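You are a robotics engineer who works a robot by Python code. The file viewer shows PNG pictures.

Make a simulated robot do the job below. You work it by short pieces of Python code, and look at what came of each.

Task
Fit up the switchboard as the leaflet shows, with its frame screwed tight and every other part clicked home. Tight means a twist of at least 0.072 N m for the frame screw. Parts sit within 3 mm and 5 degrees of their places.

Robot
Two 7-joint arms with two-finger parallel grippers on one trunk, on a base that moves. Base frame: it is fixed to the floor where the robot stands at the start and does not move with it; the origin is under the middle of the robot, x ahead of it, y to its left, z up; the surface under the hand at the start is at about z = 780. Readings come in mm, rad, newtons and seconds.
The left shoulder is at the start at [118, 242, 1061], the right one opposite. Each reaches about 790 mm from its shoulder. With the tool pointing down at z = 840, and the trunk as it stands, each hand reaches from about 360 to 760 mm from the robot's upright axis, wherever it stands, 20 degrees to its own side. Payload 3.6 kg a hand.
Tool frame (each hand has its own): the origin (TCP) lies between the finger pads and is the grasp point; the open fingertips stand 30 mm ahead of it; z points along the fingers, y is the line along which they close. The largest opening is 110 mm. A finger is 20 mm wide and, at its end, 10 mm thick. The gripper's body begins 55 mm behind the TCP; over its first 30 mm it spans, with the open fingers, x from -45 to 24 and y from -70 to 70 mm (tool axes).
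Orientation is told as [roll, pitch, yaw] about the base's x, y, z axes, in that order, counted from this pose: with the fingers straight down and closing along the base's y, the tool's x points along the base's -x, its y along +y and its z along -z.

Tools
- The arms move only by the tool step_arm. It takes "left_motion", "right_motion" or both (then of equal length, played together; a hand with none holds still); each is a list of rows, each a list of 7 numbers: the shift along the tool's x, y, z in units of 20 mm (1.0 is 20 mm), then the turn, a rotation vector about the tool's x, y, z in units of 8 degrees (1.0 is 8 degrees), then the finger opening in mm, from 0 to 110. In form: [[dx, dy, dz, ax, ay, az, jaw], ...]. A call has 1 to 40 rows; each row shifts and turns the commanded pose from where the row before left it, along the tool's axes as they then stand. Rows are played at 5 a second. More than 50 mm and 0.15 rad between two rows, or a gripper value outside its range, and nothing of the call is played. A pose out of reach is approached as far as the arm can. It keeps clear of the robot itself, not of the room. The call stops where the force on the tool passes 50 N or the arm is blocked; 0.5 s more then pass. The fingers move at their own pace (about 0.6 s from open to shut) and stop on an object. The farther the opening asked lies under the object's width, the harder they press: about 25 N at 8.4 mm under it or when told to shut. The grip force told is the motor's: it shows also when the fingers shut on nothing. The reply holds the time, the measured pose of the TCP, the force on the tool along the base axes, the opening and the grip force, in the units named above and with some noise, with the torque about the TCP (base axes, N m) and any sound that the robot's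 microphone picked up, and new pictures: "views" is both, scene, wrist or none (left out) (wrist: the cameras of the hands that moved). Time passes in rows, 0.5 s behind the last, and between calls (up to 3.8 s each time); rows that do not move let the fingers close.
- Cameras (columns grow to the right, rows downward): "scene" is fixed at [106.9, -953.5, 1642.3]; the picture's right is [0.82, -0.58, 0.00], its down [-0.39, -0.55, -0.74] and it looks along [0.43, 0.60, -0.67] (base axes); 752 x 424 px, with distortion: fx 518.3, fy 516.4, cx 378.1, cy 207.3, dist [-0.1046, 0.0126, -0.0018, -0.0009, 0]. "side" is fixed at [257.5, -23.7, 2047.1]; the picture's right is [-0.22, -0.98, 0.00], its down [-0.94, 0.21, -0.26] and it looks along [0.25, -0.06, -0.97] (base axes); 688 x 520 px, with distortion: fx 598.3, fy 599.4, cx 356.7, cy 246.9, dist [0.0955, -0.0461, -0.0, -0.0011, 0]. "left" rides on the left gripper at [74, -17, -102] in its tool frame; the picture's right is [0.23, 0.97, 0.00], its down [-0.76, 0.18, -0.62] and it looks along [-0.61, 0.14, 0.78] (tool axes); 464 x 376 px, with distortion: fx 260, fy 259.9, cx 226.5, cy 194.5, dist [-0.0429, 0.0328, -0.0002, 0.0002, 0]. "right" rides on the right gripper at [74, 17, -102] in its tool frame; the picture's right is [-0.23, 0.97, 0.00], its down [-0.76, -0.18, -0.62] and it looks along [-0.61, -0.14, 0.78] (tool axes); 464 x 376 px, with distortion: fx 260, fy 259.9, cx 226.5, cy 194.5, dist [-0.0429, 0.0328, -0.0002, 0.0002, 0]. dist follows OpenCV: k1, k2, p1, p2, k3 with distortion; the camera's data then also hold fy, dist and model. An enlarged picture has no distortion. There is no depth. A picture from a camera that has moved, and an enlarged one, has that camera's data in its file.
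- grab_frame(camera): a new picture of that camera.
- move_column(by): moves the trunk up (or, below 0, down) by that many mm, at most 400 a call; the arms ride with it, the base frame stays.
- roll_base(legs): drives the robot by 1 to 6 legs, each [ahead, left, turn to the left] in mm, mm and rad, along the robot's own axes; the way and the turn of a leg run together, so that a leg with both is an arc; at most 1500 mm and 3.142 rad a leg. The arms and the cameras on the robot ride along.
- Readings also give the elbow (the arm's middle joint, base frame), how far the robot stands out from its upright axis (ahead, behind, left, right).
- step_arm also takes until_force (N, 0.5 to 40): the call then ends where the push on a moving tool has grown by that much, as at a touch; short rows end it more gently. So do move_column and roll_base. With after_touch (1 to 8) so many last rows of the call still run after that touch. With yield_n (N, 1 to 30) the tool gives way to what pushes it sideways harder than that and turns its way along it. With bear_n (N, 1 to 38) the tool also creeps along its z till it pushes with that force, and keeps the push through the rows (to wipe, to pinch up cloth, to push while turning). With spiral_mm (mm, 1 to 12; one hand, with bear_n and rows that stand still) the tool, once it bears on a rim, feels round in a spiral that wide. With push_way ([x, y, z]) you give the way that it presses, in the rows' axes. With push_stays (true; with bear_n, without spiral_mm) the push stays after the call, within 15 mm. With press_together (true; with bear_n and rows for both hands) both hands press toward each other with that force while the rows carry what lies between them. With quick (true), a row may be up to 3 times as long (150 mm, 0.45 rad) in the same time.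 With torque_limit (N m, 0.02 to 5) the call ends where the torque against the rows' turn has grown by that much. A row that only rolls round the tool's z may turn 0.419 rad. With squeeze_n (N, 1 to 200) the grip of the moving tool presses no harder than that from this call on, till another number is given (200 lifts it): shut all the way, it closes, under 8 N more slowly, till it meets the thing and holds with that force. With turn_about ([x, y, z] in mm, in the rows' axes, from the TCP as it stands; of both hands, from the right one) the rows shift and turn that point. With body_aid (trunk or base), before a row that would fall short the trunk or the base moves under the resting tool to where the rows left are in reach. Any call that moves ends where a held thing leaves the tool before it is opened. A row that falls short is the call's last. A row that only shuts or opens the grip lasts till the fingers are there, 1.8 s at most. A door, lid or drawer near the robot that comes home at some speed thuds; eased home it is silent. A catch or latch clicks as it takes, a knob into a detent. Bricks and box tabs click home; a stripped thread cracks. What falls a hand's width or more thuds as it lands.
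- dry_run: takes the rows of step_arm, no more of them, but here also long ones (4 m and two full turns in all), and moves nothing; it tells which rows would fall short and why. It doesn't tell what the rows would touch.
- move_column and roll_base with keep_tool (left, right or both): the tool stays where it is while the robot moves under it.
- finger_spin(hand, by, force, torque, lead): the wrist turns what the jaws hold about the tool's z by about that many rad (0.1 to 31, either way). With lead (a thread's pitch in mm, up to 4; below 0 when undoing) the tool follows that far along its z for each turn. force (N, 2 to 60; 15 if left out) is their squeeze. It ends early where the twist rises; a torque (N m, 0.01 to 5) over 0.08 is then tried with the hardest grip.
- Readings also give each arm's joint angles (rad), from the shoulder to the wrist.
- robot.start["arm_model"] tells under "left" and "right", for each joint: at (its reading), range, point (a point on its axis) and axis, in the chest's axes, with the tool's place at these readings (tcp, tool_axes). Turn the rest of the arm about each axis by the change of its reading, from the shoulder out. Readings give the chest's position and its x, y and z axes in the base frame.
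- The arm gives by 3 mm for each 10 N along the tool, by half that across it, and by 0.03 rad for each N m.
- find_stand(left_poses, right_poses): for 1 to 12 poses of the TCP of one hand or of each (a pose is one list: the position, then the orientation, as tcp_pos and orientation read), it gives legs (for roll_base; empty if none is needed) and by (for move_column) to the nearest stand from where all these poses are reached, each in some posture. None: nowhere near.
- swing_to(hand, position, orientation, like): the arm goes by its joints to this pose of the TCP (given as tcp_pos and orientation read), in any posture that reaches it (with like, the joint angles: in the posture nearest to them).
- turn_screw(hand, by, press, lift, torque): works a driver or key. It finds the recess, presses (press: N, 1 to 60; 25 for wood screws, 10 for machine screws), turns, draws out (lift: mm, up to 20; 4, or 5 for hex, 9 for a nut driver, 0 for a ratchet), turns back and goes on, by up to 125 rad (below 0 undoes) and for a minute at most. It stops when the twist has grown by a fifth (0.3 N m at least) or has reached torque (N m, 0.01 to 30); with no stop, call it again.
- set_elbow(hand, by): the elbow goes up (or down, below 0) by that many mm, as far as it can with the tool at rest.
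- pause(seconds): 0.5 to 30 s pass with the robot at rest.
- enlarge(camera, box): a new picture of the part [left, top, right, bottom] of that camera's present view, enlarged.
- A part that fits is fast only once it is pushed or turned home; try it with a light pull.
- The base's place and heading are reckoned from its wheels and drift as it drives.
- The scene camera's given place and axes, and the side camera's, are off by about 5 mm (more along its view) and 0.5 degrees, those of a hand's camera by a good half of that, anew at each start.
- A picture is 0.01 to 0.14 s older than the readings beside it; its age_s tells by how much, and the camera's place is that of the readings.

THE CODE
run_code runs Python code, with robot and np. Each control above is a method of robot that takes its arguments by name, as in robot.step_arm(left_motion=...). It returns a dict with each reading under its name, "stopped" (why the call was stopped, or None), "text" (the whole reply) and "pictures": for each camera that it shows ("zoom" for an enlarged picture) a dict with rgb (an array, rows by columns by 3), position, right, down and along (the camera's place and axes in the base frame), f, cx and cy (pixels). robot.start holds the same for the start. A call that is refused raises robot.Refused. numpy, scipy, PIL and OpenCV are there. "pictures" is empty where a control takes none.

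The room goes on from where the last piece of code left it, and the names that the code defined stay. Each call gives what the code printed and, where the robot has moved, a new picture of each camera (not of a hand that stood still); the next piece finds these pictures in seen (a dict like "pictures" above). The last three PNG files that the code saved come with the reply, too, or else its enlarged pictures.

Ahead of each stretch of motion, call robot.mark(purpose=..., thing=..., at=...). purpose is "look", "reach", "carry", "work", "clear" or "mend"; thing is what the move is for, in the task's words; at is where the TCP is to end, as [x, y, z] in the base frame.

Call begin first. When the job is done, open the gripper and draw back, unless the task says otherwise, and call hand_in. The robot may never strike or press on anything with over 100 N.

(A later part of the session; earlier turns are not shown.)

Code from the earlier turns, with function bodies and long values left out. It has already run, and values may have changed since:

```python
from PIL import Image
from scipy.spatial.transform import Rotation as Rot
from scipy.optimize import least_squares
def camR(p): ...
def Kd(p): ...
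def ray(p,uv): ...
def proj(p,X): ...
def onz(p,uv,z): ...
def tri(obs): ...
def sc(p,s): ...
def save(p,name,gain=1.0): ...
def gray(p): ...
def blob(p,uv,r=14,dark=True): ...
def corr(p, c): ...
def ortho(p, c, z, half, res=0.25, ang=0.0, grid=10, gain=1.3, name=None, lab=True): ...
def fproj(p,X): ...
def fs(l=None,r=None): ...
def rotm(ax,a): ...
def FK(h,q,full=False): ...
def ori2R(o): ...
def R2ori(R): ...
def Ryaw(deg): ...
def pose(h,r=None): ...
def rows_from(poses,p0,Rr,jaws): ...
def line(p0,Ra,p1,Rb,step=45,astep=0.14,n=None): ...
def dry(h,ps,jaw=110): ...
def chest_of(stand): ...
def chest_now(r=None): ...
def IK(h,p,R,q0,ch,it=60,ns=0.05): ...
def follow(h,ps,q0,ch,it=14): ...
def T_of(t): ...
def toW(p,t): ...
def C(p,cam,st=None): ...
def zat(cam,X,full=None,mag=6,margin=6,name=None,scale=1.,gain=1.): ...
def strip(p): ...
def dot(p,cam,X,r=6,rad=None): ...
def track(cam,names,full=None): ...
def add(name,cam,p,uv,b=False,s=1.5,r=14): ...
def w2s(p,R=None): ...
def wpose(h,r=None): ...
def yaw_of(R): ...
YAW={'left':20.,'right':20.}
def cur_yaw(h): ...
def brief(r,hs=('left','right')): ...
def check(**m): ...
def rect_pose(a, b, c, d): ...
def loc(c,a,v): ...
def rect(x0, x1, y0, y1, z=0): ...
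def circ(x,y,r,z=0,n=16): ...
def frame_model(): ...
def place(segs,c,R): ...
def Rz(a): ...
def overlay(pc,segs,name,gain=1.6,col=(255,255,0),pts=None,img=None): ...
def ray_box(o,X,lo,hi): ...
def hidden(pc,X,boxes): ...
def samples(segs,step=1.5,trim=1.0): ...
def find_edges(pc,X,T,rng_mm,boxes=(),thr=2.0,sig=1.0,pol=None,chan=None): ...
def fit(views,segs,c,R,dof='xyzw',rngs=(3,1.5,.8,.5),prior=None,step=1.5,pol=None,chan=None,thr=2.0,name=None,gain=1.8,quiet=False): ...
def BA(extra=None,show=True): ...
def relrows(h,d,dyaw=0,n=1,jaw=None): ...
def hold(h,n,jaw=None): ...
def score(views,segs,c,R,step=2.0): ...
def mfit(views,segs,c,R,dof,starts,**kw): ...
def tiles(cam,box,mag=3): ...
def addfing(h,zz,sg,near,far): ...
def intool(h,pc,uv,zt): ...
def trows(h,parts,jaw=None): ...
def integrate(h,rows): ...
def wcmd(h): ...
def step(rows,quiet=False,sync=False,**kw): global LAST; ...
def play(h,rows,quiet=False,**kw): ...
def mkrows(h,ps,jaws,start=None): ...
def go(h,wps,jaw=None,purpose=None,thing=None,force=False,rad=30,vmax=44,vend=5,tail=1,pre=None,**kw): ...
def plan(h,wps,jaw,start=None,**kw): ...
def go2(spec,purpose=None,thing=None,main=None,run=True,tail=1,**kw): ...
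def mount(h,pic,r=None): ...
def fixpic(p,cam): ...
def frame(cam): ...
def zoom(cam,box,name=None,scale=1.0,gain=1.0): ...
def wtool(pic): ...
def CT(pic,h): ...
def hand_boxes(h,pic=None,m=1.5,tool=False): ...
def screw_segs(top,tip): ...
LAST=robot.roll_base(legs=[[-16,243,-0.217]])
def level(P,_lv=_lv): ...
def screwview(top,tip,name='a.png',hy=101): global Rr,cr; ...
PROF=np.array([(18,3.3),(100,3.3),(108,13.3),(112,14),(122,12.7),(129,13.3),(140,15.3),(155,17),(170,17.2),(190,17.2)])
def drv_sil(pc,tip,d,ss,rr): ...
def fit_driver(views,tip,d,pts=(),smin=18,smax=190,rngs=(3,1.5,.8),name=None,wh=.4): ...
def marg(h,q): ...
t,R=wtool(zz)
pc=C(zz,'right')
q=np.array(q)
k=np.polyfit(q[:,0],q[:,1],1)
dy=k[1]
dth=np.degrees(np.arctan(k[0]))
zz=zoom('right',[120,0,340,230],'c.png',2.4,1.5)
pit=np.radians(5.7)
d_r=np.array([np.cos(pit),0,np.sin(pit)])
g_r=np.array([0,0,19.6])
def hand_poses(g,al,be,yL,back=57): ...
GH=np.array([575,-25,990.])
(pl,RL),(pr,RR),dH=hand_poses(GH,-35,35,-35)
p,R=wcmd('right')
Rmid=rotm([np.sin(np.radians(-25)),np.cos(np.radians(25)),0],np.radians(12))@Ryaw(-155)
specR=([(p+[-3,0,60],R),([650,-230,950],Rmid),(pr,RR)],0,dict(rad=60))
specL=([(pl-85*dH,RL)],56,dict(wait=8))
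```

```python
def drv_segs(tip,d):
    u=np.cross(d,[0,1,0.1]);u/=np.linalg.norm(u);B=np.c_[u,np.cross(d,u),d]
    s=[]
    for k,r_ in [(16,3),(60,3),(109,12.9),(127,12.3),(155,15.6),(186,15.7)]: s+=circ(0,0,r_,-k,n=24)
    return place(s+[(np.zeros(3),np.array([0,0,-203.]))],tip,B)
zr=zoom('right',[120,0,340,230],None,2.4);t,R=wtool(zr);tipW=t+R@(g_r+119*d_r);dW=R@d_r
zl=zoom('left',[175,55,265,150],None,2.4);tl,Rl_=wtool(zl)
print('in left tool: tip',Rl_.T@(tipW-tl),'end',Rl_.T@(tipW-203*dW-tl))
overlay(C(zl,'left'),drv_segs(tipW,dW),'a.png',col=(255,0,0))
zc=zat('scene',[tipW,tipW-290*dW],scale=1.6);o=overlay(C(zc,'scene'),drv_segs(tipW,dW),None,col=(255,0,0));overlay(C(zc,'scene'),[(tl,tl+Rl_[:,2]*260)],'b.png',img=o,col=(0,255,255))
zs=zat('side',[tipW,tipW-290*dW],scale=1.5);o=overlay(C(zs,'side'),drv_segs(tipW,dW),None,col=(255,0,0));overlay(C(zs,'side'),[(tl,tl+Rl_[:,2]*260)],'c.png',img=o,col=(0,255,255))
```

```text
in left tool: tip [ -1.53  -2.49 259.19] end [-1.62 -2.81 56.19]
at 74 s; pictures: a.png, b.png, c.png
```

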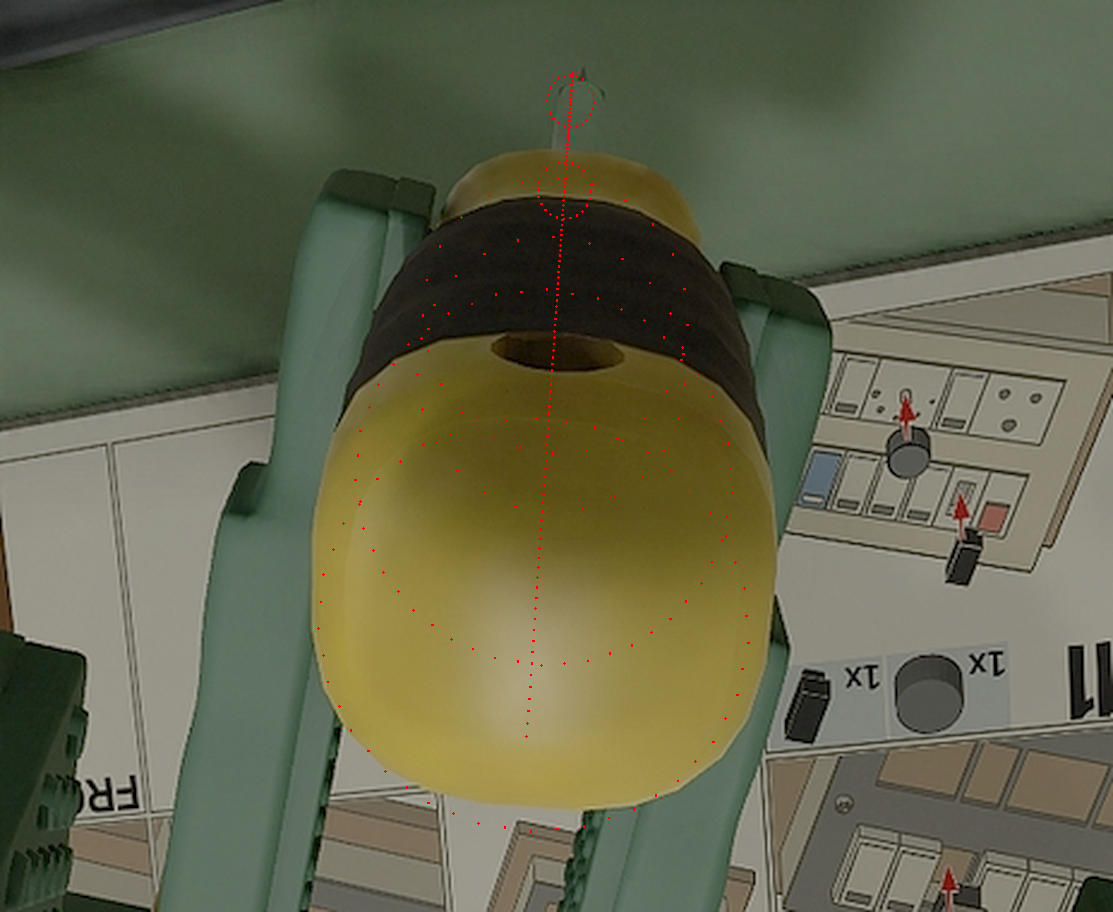

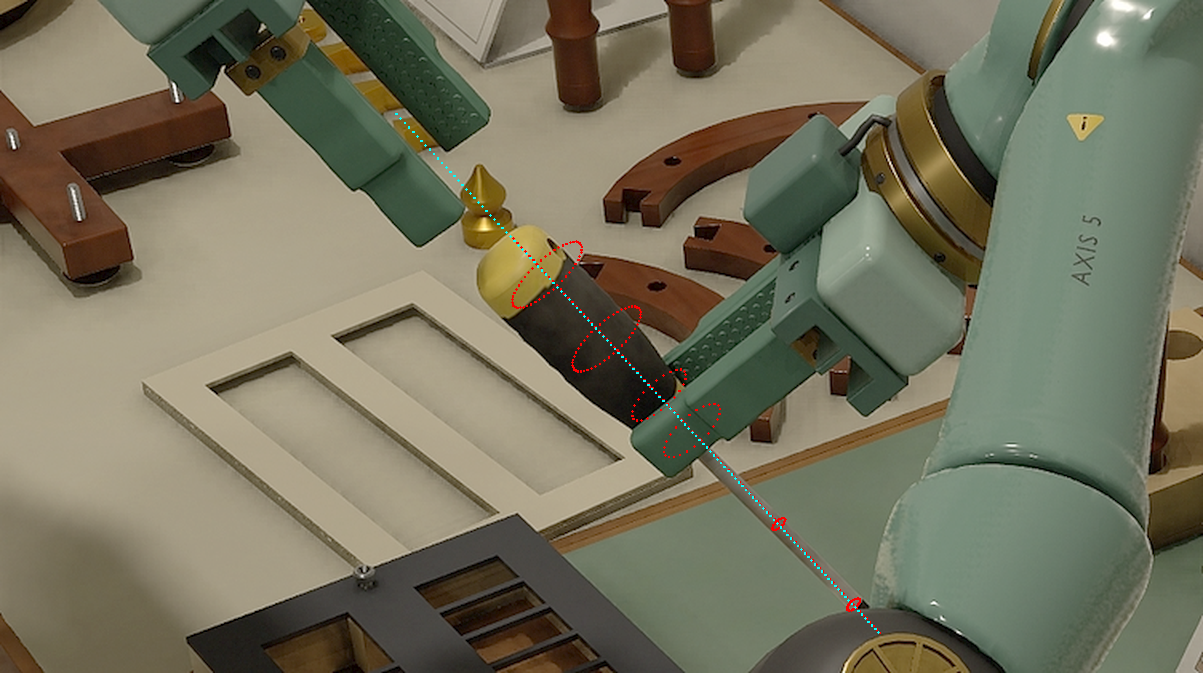

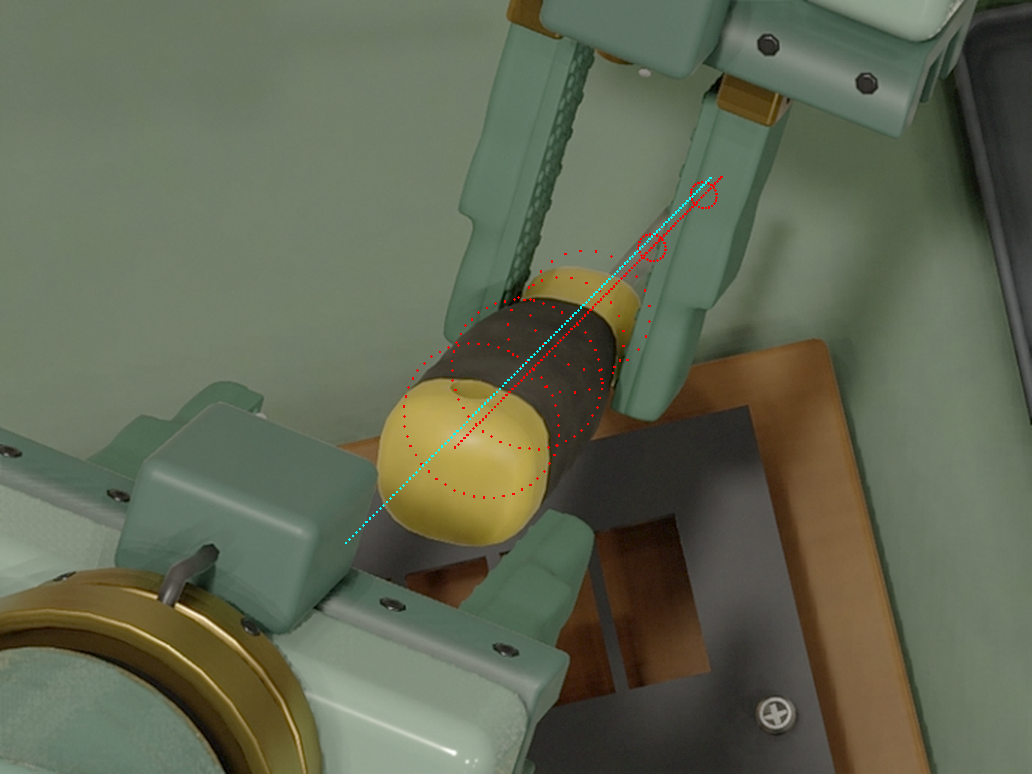

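```python
lt=C(zl,'left');sn_=C(zc,'scene');sd_=C(zs,'side')
e=tri([(sn_,(522,272)),(sd_,(464,460))]);print('rear',e)
d0=dW*186-(e[0]-(tipW-190*dW))*1.45;d0/=np.linalg.norm(d0);t0_=(tipW-119*dW)+119*d0
PROF[:,0]=[18,98,106,110,120,127,138,153,168,188]
vs=[(sn_,hand_boxes('right',zr,m=2)+hand_boxes('left',zl,m=2)),(sd_,hand_boxes('right',zr,m=2)),(C(zr,'right'),hand_boxes('right',zr))]
t_,d_=fit_driver(vs,t0_,d0,pts=[(lt,0,(584,68)),(sn_,15.5,(861,601))],name=['a.png','b.png','c.png'],rngs=(2.5,1.5,1,.8),wh=.7,smax=184)
print('in left tool: tip',Rl_.T@(t_-tl),'s=176',Rl_.T@(t_-176*d_-tl),'dir',Rl_.T@d_*57.3)
print('in right tool',R.T@(t_-119*d_-t),R.T@d_*57.3)
```

```text
rear (array([ 535.14,    0.99, 1048.94]), [np.float64(0.14705486830430647), np.float64(0.14705486830465103)])
driver tip [632.77 -66.02 897.  ] dir [ 501.4 -336.8 -797. ] dr [-0.01  0.99] n 243 med 0.121
in left tool: tip [ -4.55  -1.37 259.73] s=176 [ 1.53 -3.87 83.86] dir [-1.98  0.81 57.26]
in right tool [ 0.51  0.39 20.8 ] [57.18 -0.74  3.69]
at 74 s; pictures: a.png, b.png, c.png
```

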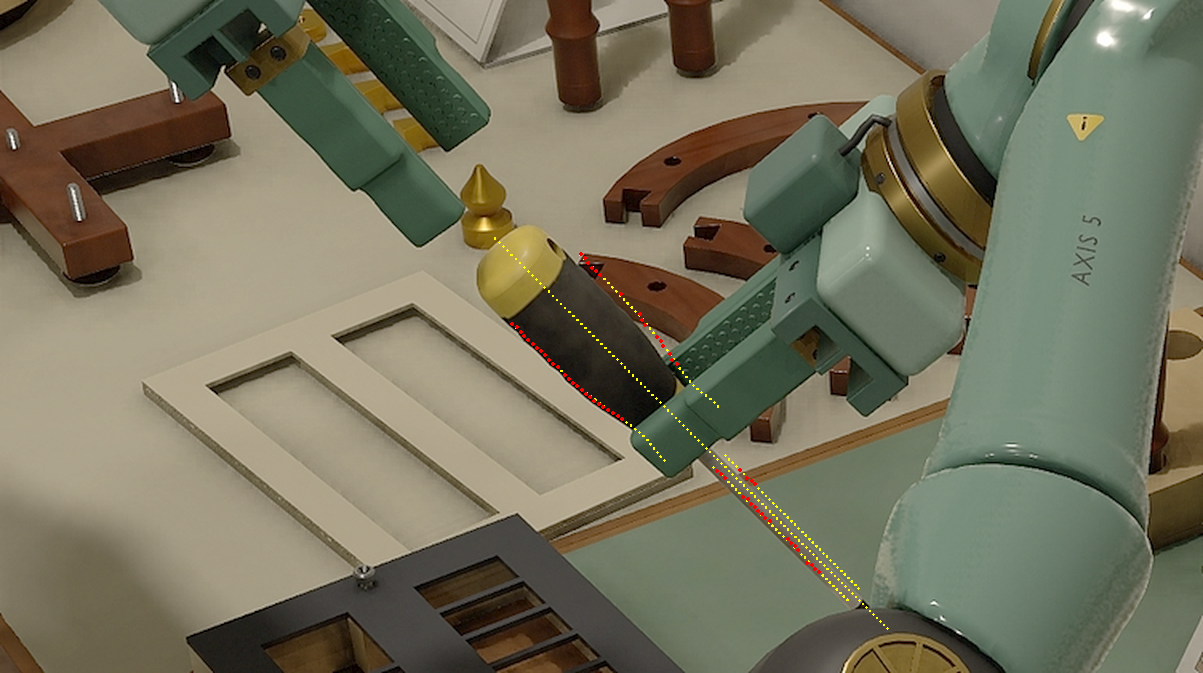

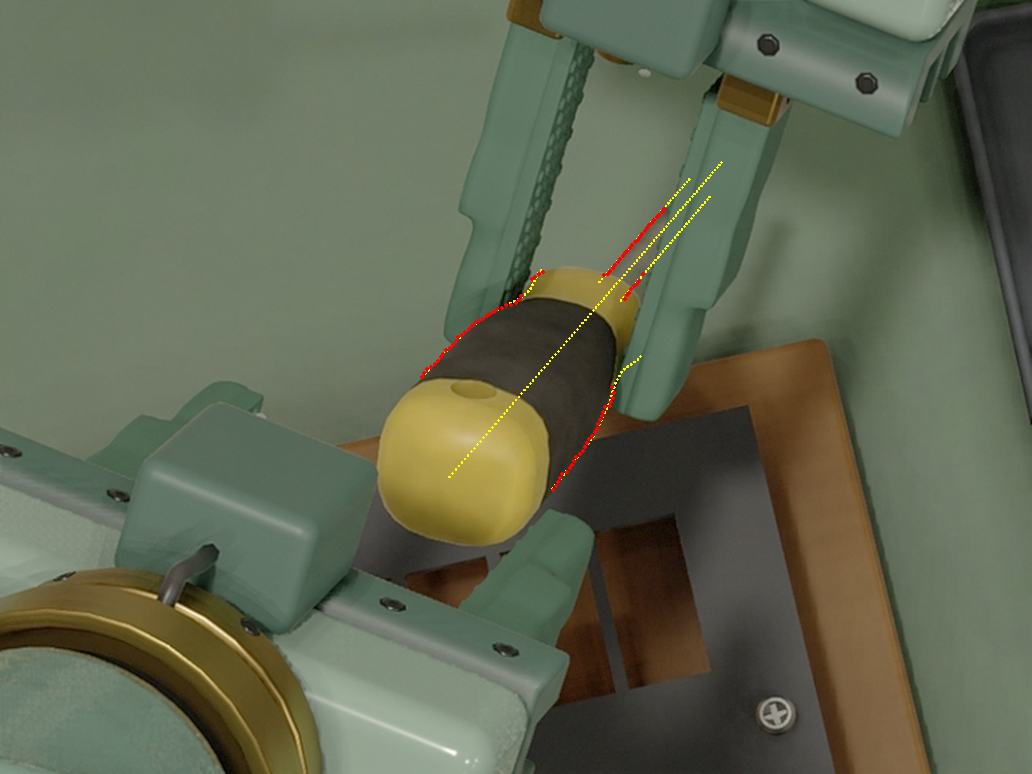

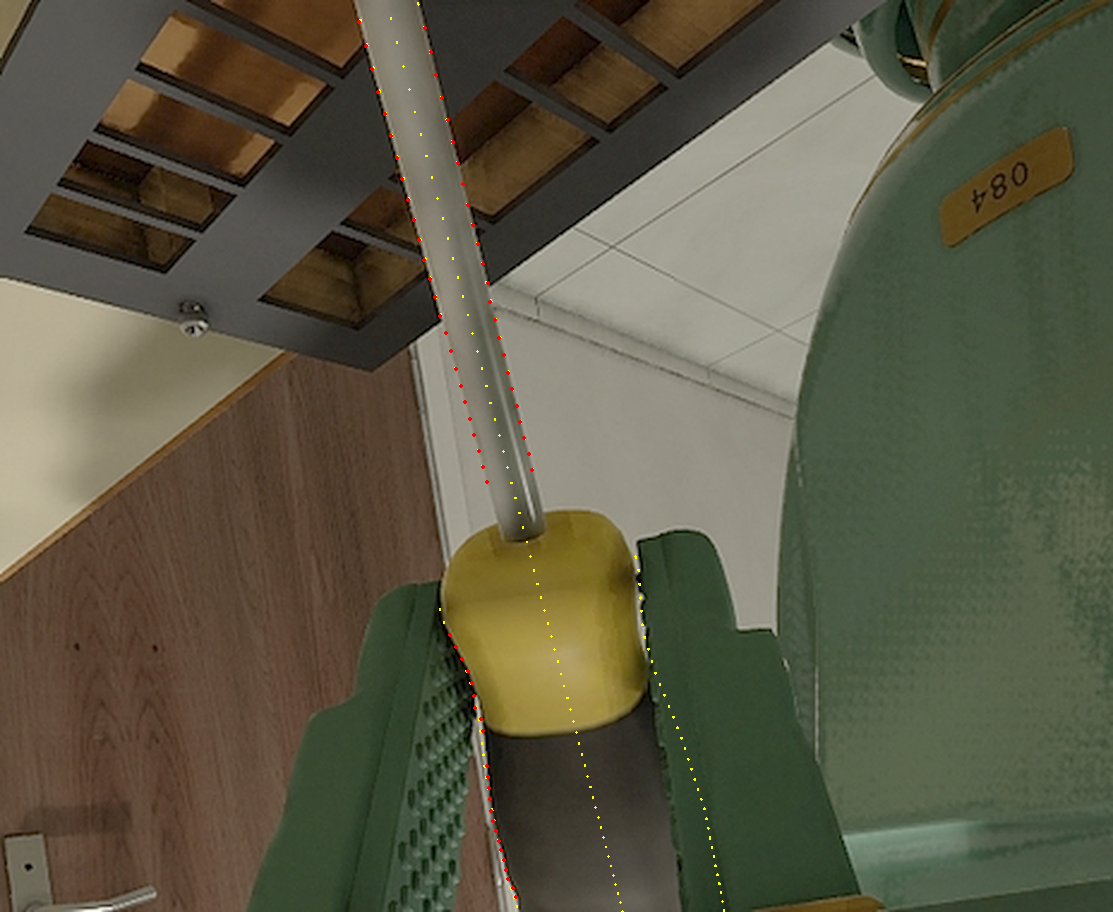

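```python
def fit_driver(views,tip,d,pts=(),smin=18,smax=184,rngs=(3,1.5,.8),name=None,wh=.5,dr0=None,thr=1.2):
    ss=np.r_[np.arange(20,96,1.5),np.arange(130,190,1.5)];ss=ss[(ss>=smin)&(ss<=smax)];r0=np.interp(ss,*PROF.T);sh=ss<100
    u=np.cross(d,[.3,.5,.8]);u/=np.linalg.norm(u);v=np.cross(d,u);nv=len(views);x=np.r_[np.zeros(6),np.zeros(nv) if dr0 is None else dr0]
    def ps(x):
        dd=d+(u*x[3]+v*x[4])/100;return tip+x[:3],dd/np.linalg.norm(dd),[r0+np.where(sh,x[5],x[6+k]) for k in range(nv)]
    w=np.tile(np.where(sh,1,wh),2)
    for rg in rngs:
        t_,d_,r_=ps(x);E=[find_edges(pc,drv_sil(pc,t_,d_,ss,r_[k]),np.tile(d_,(2*len(ss),1)),rg,bx,thr) for k,(pc,bx) in enumerate(views)]
        E=[(e,n,ok&np.roll(ok,len(ss)),ppm) for e,n,ok,ppm in E]
        def f(x):
            t_,d_,r_=ps(x);r=[((((fproj(pc,drv_sil(pc,t_,d_,ss,r_[k]))-e)*n).sum(1)/ppm)*w)[ok] for k,((pc,_),(e,n,ok,ppm)) in enumerate(zip(views,E))]
            for pc,s,uv in pts: r.append((fproj(pc,(t_-s*d_)[None])[0]-uv)*np.linalg.norm(t_-pc['position'])/pc['f']*2)
            r.append(x*np.array([.02,.02,.02,.02,.02,1]+[.1]*nv));return np.concatenate(r)
        s=least_squares(f,x,loss='soft_l1',f_scale=.2);x=s.x
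    t_,d_,r_=ps(x);print('driver tip',t_,'dir',(d_*1000).round(1),'dr',x[5:],'n',len(s.fun),'med',np.median(np.abs(s.fun)).round(3))
    if name:
        for k,nm in enumerate(name):
            pc=views[k][0];X=drv_sil(pc,t_,d_,ss,r_[k]);overlay(pc,[(a,a+d_*.1) for a in X]+[(t_,t_-203*d_)],nm,1.6,pts=E[k][0][E[k][2]])
    return t_,d_
a=tri([(sn_,(540,289)),(sd_,(482,446))])[0];b=tri([(sn_,(875,617.6)),(lt,(584,68))]);print(a,b)
d0=b[0]-a;d0/=np.linalg.norm(d0)
zc2=zoom('scene',[270,78,345,160],None,1.6);sn2=C(zc2,'scene')
vs=[(sn2,hand_boxes('right',zr,m=1)),(sd_,hand_boxes('right',zr,m=1))]
t_,d_=fit_driver(vs,b[0],d0,pts=[(lt,0,(584,68)),(sn_,15.5,(861,603))],name=['a.png','b.png'],rngs=(1.5,1,.8),dr0=[-1.2,1],thr=.8)
print('in left tool: tip',Rl_.T@(t_-tl),'s=176',Rl_.T@(t_-176*d_-tl),'dir',Rl_.T@d_*57.3)
print('in right tool',R.T@(t_-119*d_-t),R.T@d_*57.3)
overlay(lt,drv_segs(t_,d_),'c.png',col=(255,0,0))
```

```text
[ 539.03   -2.88 1042.77] (array([628.67, -61.92, 899.38]), [np.float64(1.8851736588577974), np.float64(1.8851736588577497)])
driver tip [632.96 -65.43 893.85] dir [ 501.1 -339.9 -795.8] dr [ 0.12 -0.28  1.17] n 280 med 0.07
in left tool: tip [ -2.59  -0.77 262.2 ] s=176 [ 3.83 -2.79 86.33] dir [-2.09  0.66 57.26]
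in right tool [ 2.75 -0.52 23.22] [57.18 -0.58  3.58]
at 74 s; pictures: a.png, b.png, c.png
```

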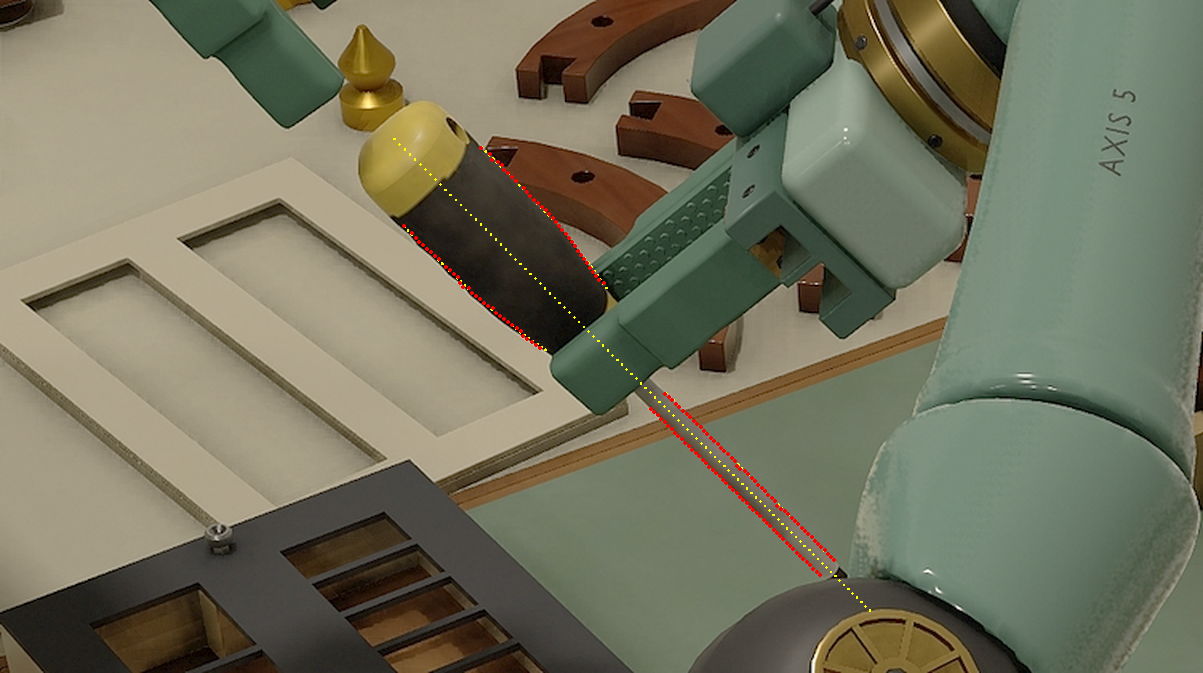

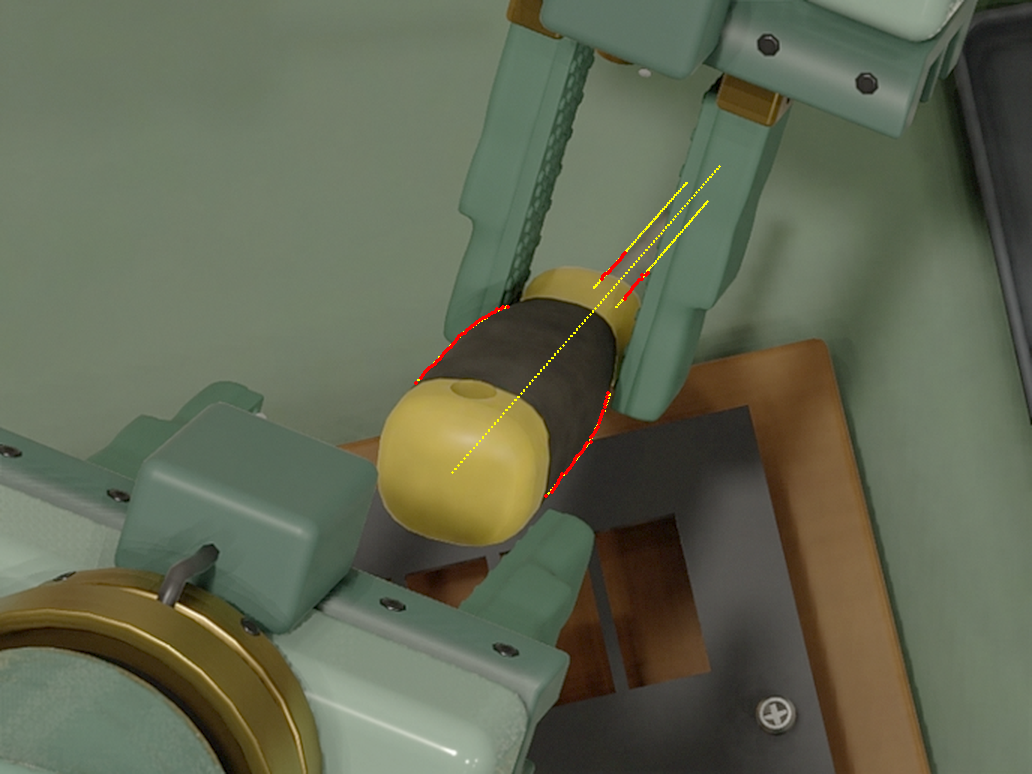

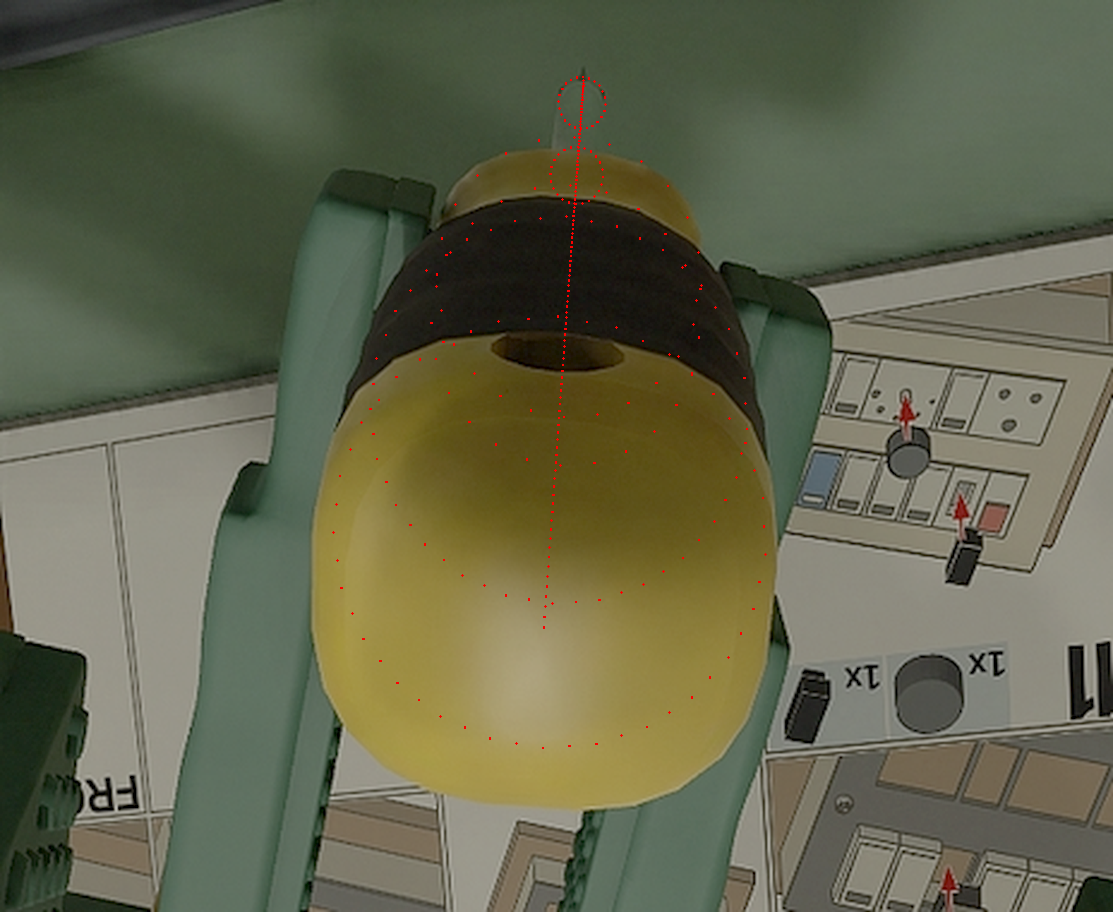

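```python
def delta(h,d,rv=(0,0,0)):
    p,R=wcmd(h);return p+R@np.array(d,float),R@Rot.from_rotvec(np.radians(rv)).as_matrix()
pT,RT=delta('left',[1.4,-3.1,84],[-.7,-2.05,0])
go('left',[(pT-62*RT[:,2],RT),(pT,RT)],50,'reach','screwdriver',rad=10,vmax=20,vend=3,tail=2)
zl=zoom('left',[150,50,300,260],'a.png',2.4,1.6)
zc2=zoom('scene',[255,65,345,160],'b.png',1.6,1.6)
zs=zoom('side',[270,205,350,285],'c.png',1.5,1.6)
```

```text
rows 8
left lag [0.14 1.82 0.49] [ 0.01 -0.03  0.  ]
left W [ 545.17   -5.99 1037.2 ] ori [  0.74 -37.07 -35.04] F [-0.9, 0.2, 0.1] [0.5, 0.49, 0.06] T [-0.01, -0.01, 0.0] w 50.2 g 0.1 q [ 2.16  0.29 -1.48  1.89  1.82 -1.48  1.37]
t 75.3 stopped None ["left joints allow a turn about the tool's z of: [4.538, -1.745]"] chest [130.9, -4.8, 1067.5]
at 75 s; pictures: scene, left, side, a.png, b.png, c.png
```

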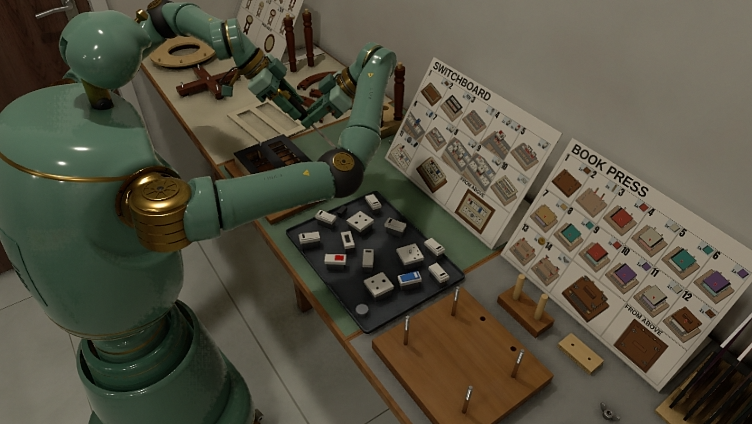

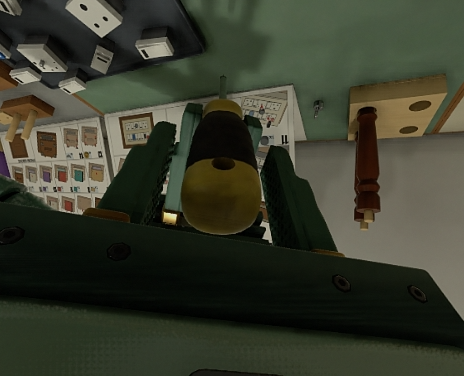

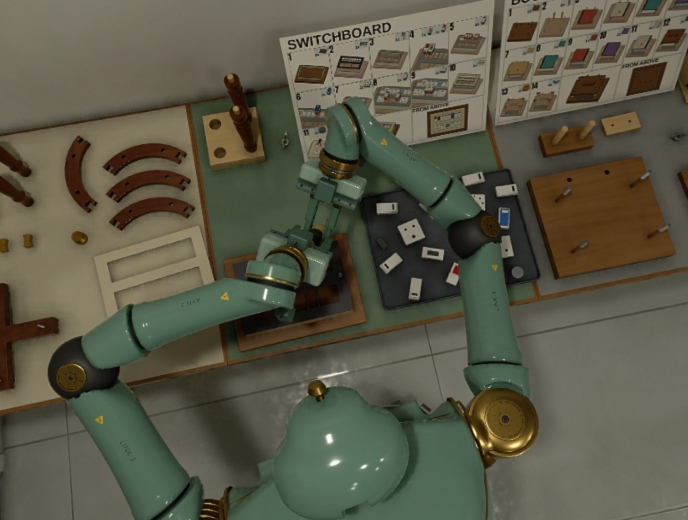

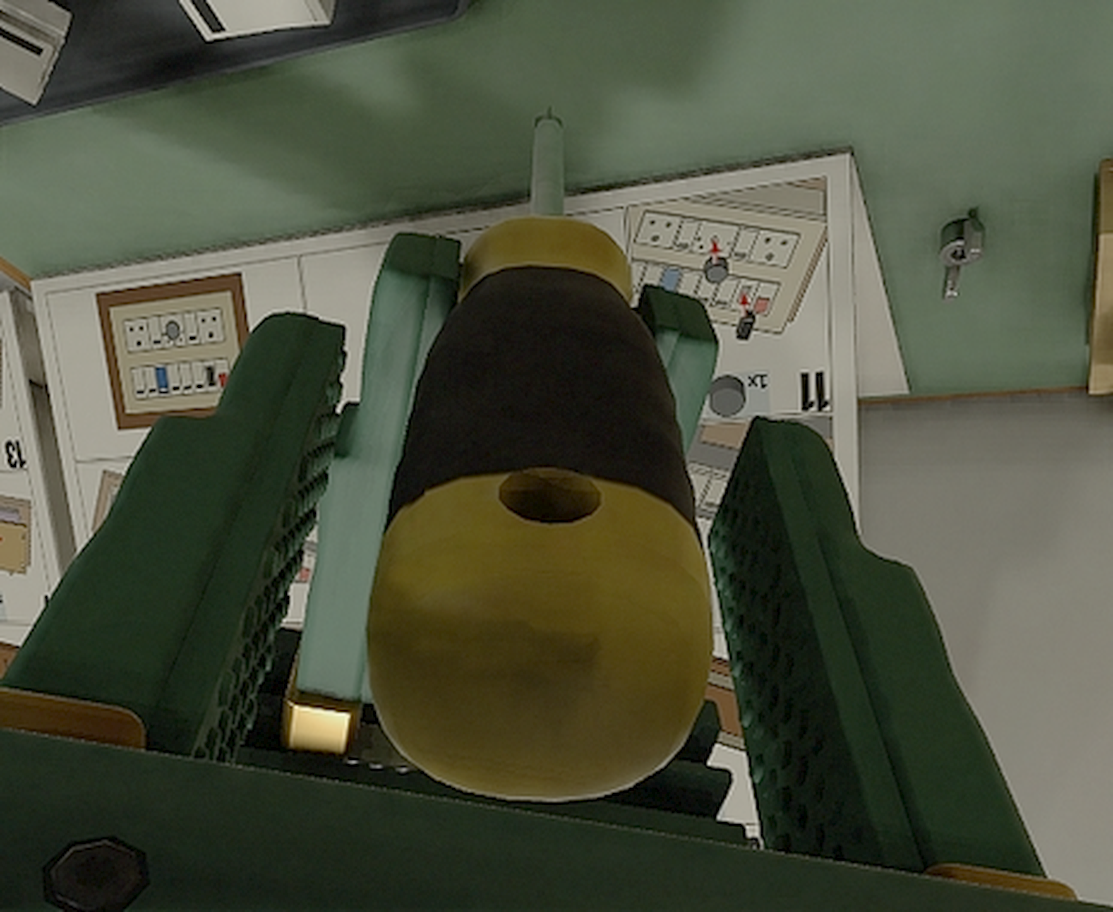

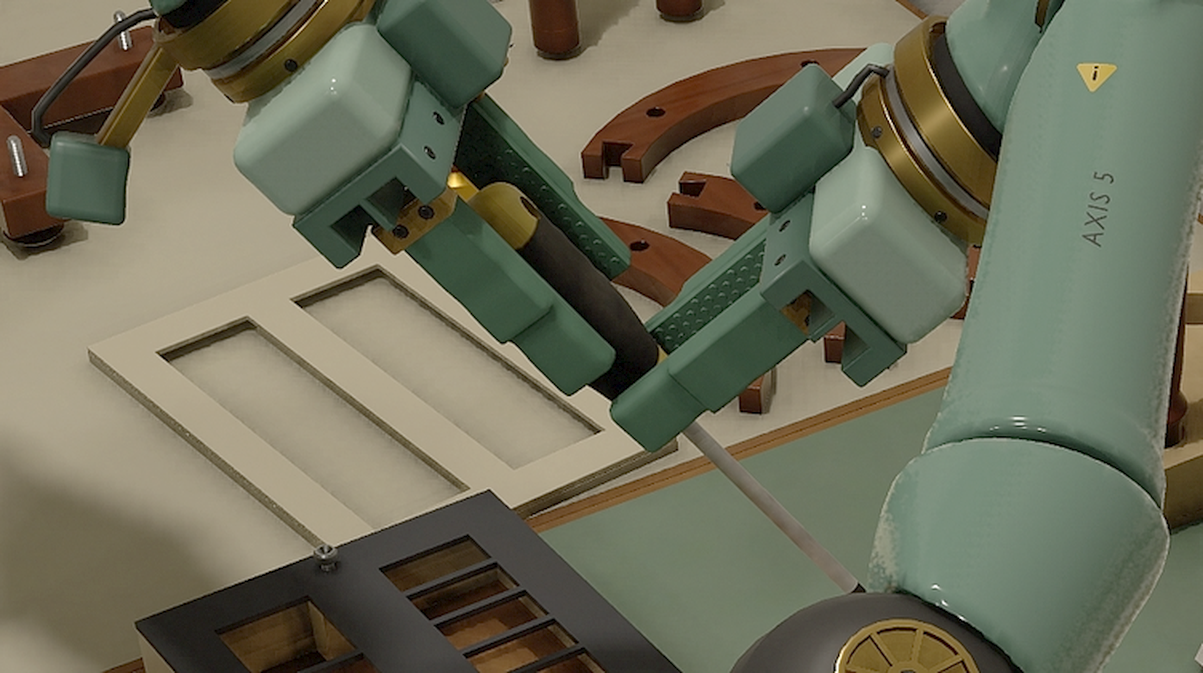

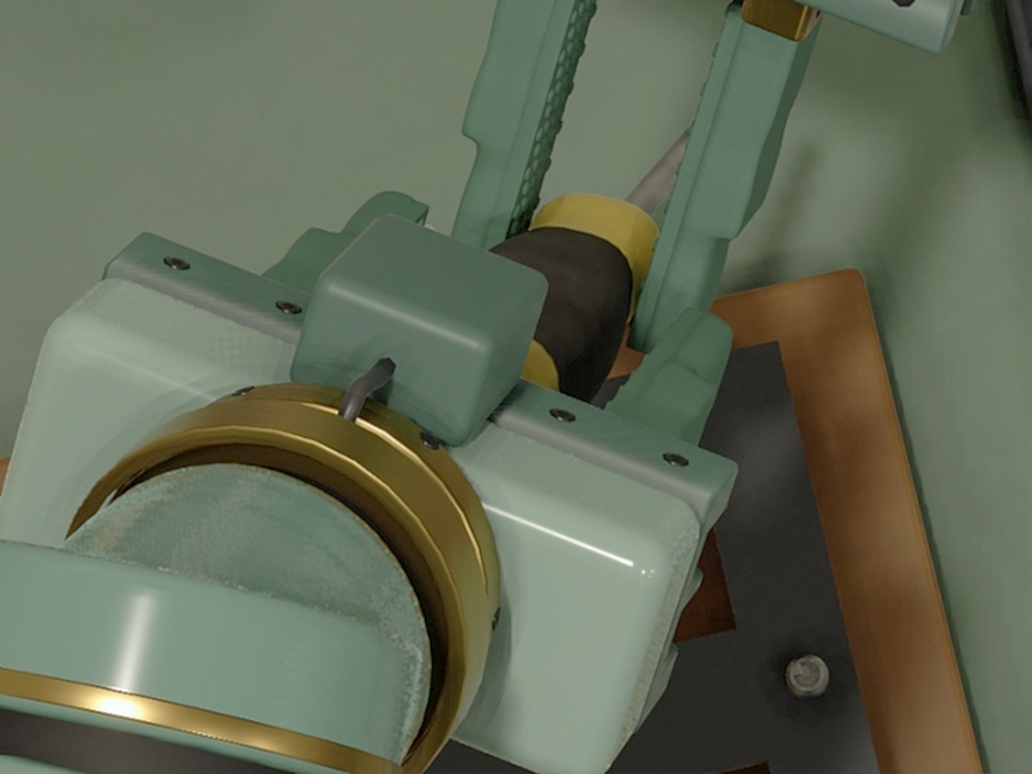

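```python
pt=CT(zl,'left');tl,Rl_=wtool(zl)
print('tip',onz(pt,[(549,108)],176),'sides',onz(pt,[(367,630),(713,630)],-17),onz(pt,[(465,265),(630,280)],67))
sn2=C(zc2,'scene')
t2,d2=fit_driver([(sn2,hand_boxes('right',zr,m=1)+hand_boxes('left',zl,m=1)),(C(zs,'side'),hand_boxes('right',zr,m=1)+hand_boxes('left',zl,m=1))],t_,d_,rngs=(1.2,.8),dr0=[-.3,1.2],thr=.8,smax=96)
fs_=[]
for sg in(1,-1):
    w=26*sg;fs_+=[(np.array([10,w,-20.]),np.array([10,w,29.5])),(np.array([-10,w,-20.]),np.array([-10,w,29.5])),(np.array([10,w,29.5]),np.array([-10,w,29.5]))]
o=overlay(sn2,place(fs_,tl,Rl_)+[(tl,tl+176*Rl_[:,2])],None);overlay(sn2,[(t_,t_-203*d_)],'a.png',img=o,col=(255,0,0))
o=Image.open('a.png').crop((380,120,920,640)).resize((1080,1040),Image.LANCZOS);o.save('a.png')
overlay(pt,drv_segs(np.array([0,0,176.]),np.array([0,0,1.])),'b.png',col=(255,0,0))
```

```text
tip [[  4.79  -1.22 176.  ]] sides [[  1.8  -16.28 -17.  ]
 [  9.27  15.36 -17.  ]] [[  6.05 -13.49  67.  ]
 [  9.55  11.34  67.  ]]
driver tip [632.74 -65.09 893.57] dir [ 503.9 -343.  -792.7] dr [0.1 0.  0. ] n 124 med 0.046
at 75 s; pictures: a.png, b.png
```

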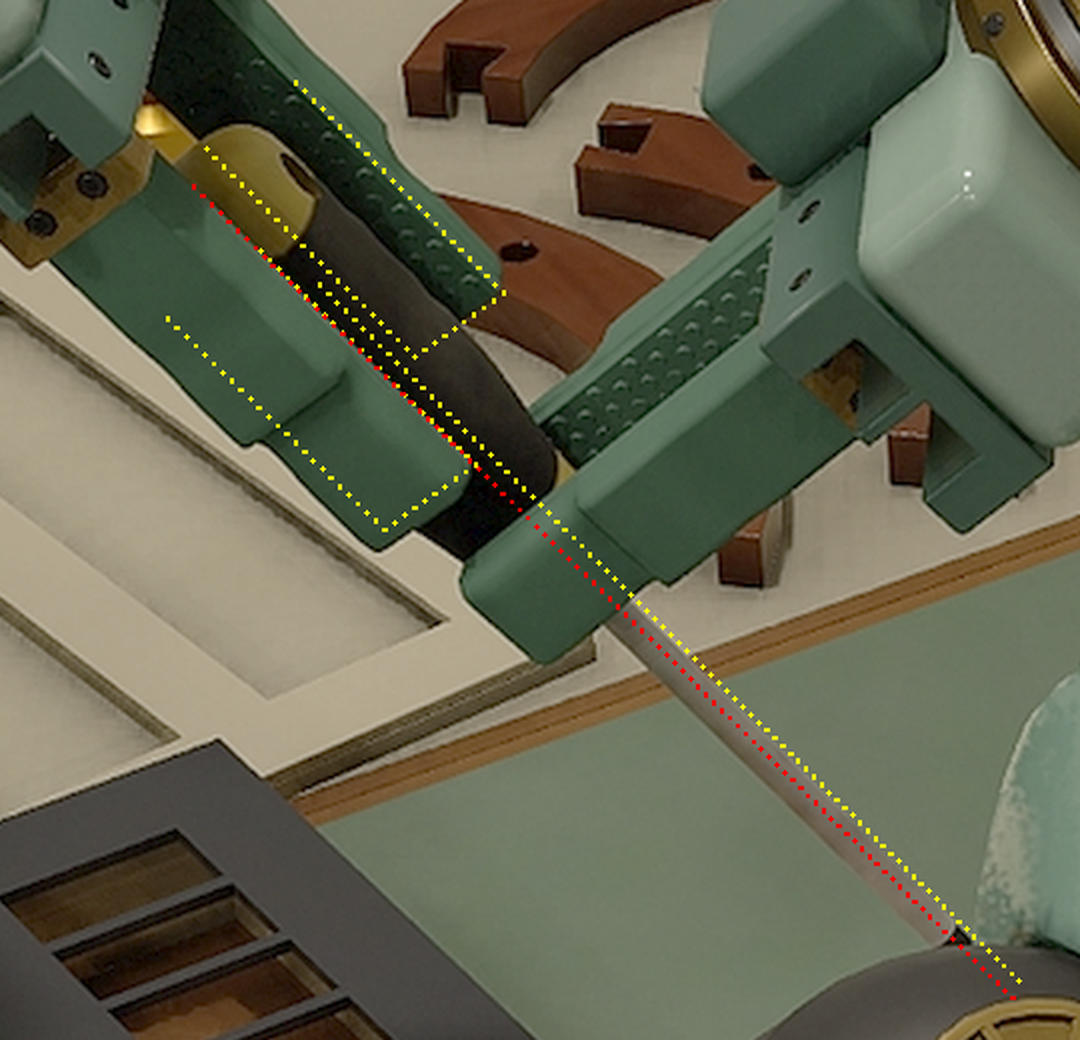

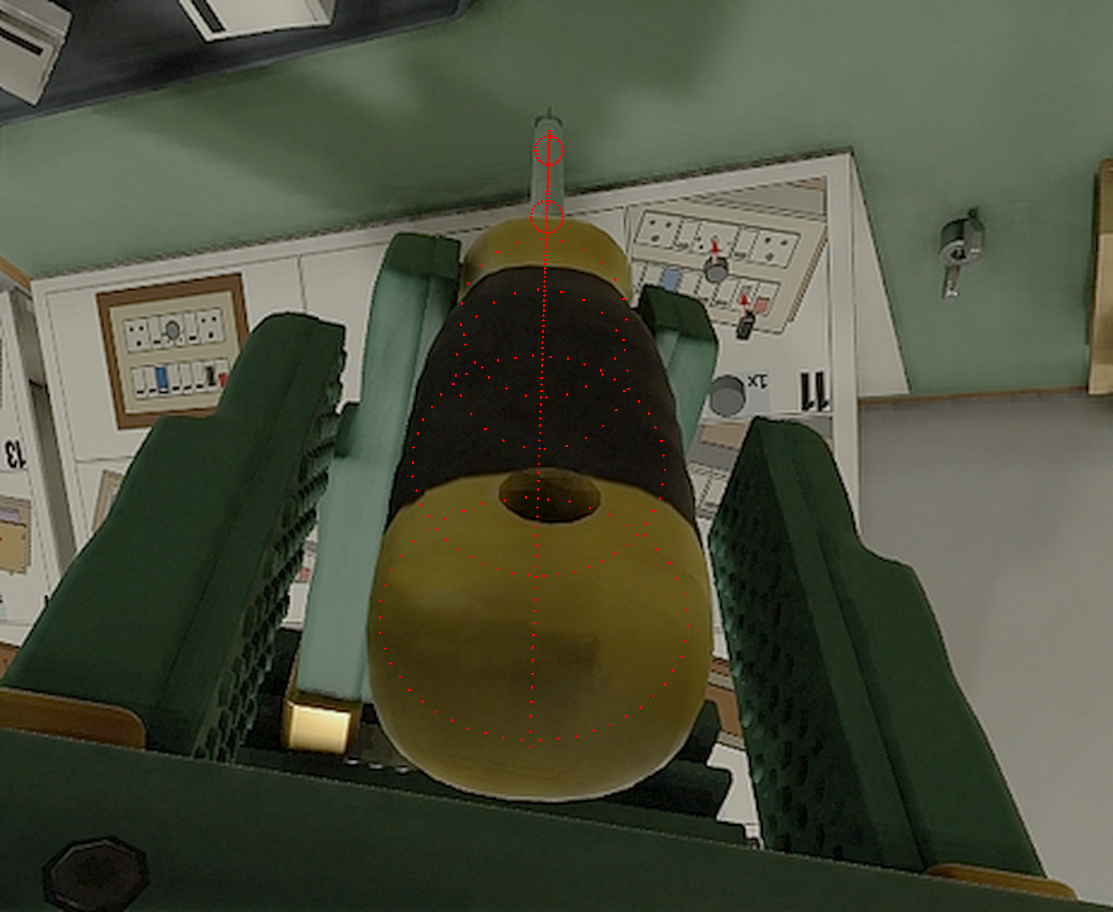

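```python
play('left',trows('left',[(3.0,-.1,0)])+hold('left',2)+hold('left',2,0))
zl0=zoom('left',[150,50,300,260],'a.png',2.4,1.6)
assert 26<LAST['left_grip_width']<36
HAND_L=wcmd('left');HAND_R=wcmd('right')
robot.mark(purpose='clear',thing='screwdriver',at=[float(v) for v in w2s(HAND_R[0])])
play('right',hold('right',2,50))
brief(LAST)
zl=zoom('left',[150,50,300,260],'b.png',2.4,1.6)
zc2=zoom('scene',[255,65,345,160],'c.png',1.6,1.6)
```

```text
left lag [ 1.36  0.73 -0.5 ] [-0.16 -0.12 -0.01]
left W [ 544.37   -5.78 1034.4 ] ori [  0.63 -37.24 -34.98] F [-0.4, 1.7, -1.2] [-0.03, 0.48, 0.06] T [-0.01, 0.0, 0.01] w 33.1 g 25.3 q [ 2.16  0.3  -1.48  1.9   1.82 -1.48  1.38]
t 76.6 stopped None ["left joints allow a turn about the tool's z of: [4.538, -1.745]"] chest [130.9, -4.8, 1067.5]
right lag [-0.44 -0.32  0.42] [-0.11 -0.09  0.09]
right W [ 586.73  -33.85 1003.2 ] ori [  0.06 -49.16 145.05] F [0.1, 0.1, 0.0] [0.37, -0.46, 0.02] T [0.02, -0.04, 0.02] w 50.5 g 0.1 q [ 1.73  0.39 -1.08  1.13 -1.92  2.47  0.77]
t 77.6 stopped None ["right joints allow a turn about the tool's z of: [2.443, -3.665]"] chest [130.9, -4.8, 1067.5]
left W [ 544.27   -5.68 1034.3 ] ori [  0.57 -37.01 -34.92] F [-0.1, -1.0, 0.3] [0.1, -0.03, 0.07] T [-0.01, 0.0, 0.04] w 33.1 g 25.1 q [ 2.16  0.3  -1.48  1.9   1.82 -1.48  1.38]
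right W [ 586.73  -33.85 1003.2 ] ori [  0.06 -49.16 145.05] F [0.1, 0.1, 0.0] [0.37, -0.46, 0.02] T [0.02, -0.04, 0.02] w 50.5 g 0.1 q [ 1.73  0.39 -1.08  1.13 -1.92  2.47  0.77]
t 77.6 stopped None ["right joints allow a turn about the tool's z of: [2.443, -3.665]"] chest [130.9, -4.8, 1067.5]
at 78 s; pictures: scene, right, left, side, a.png, b.png, c.png
```

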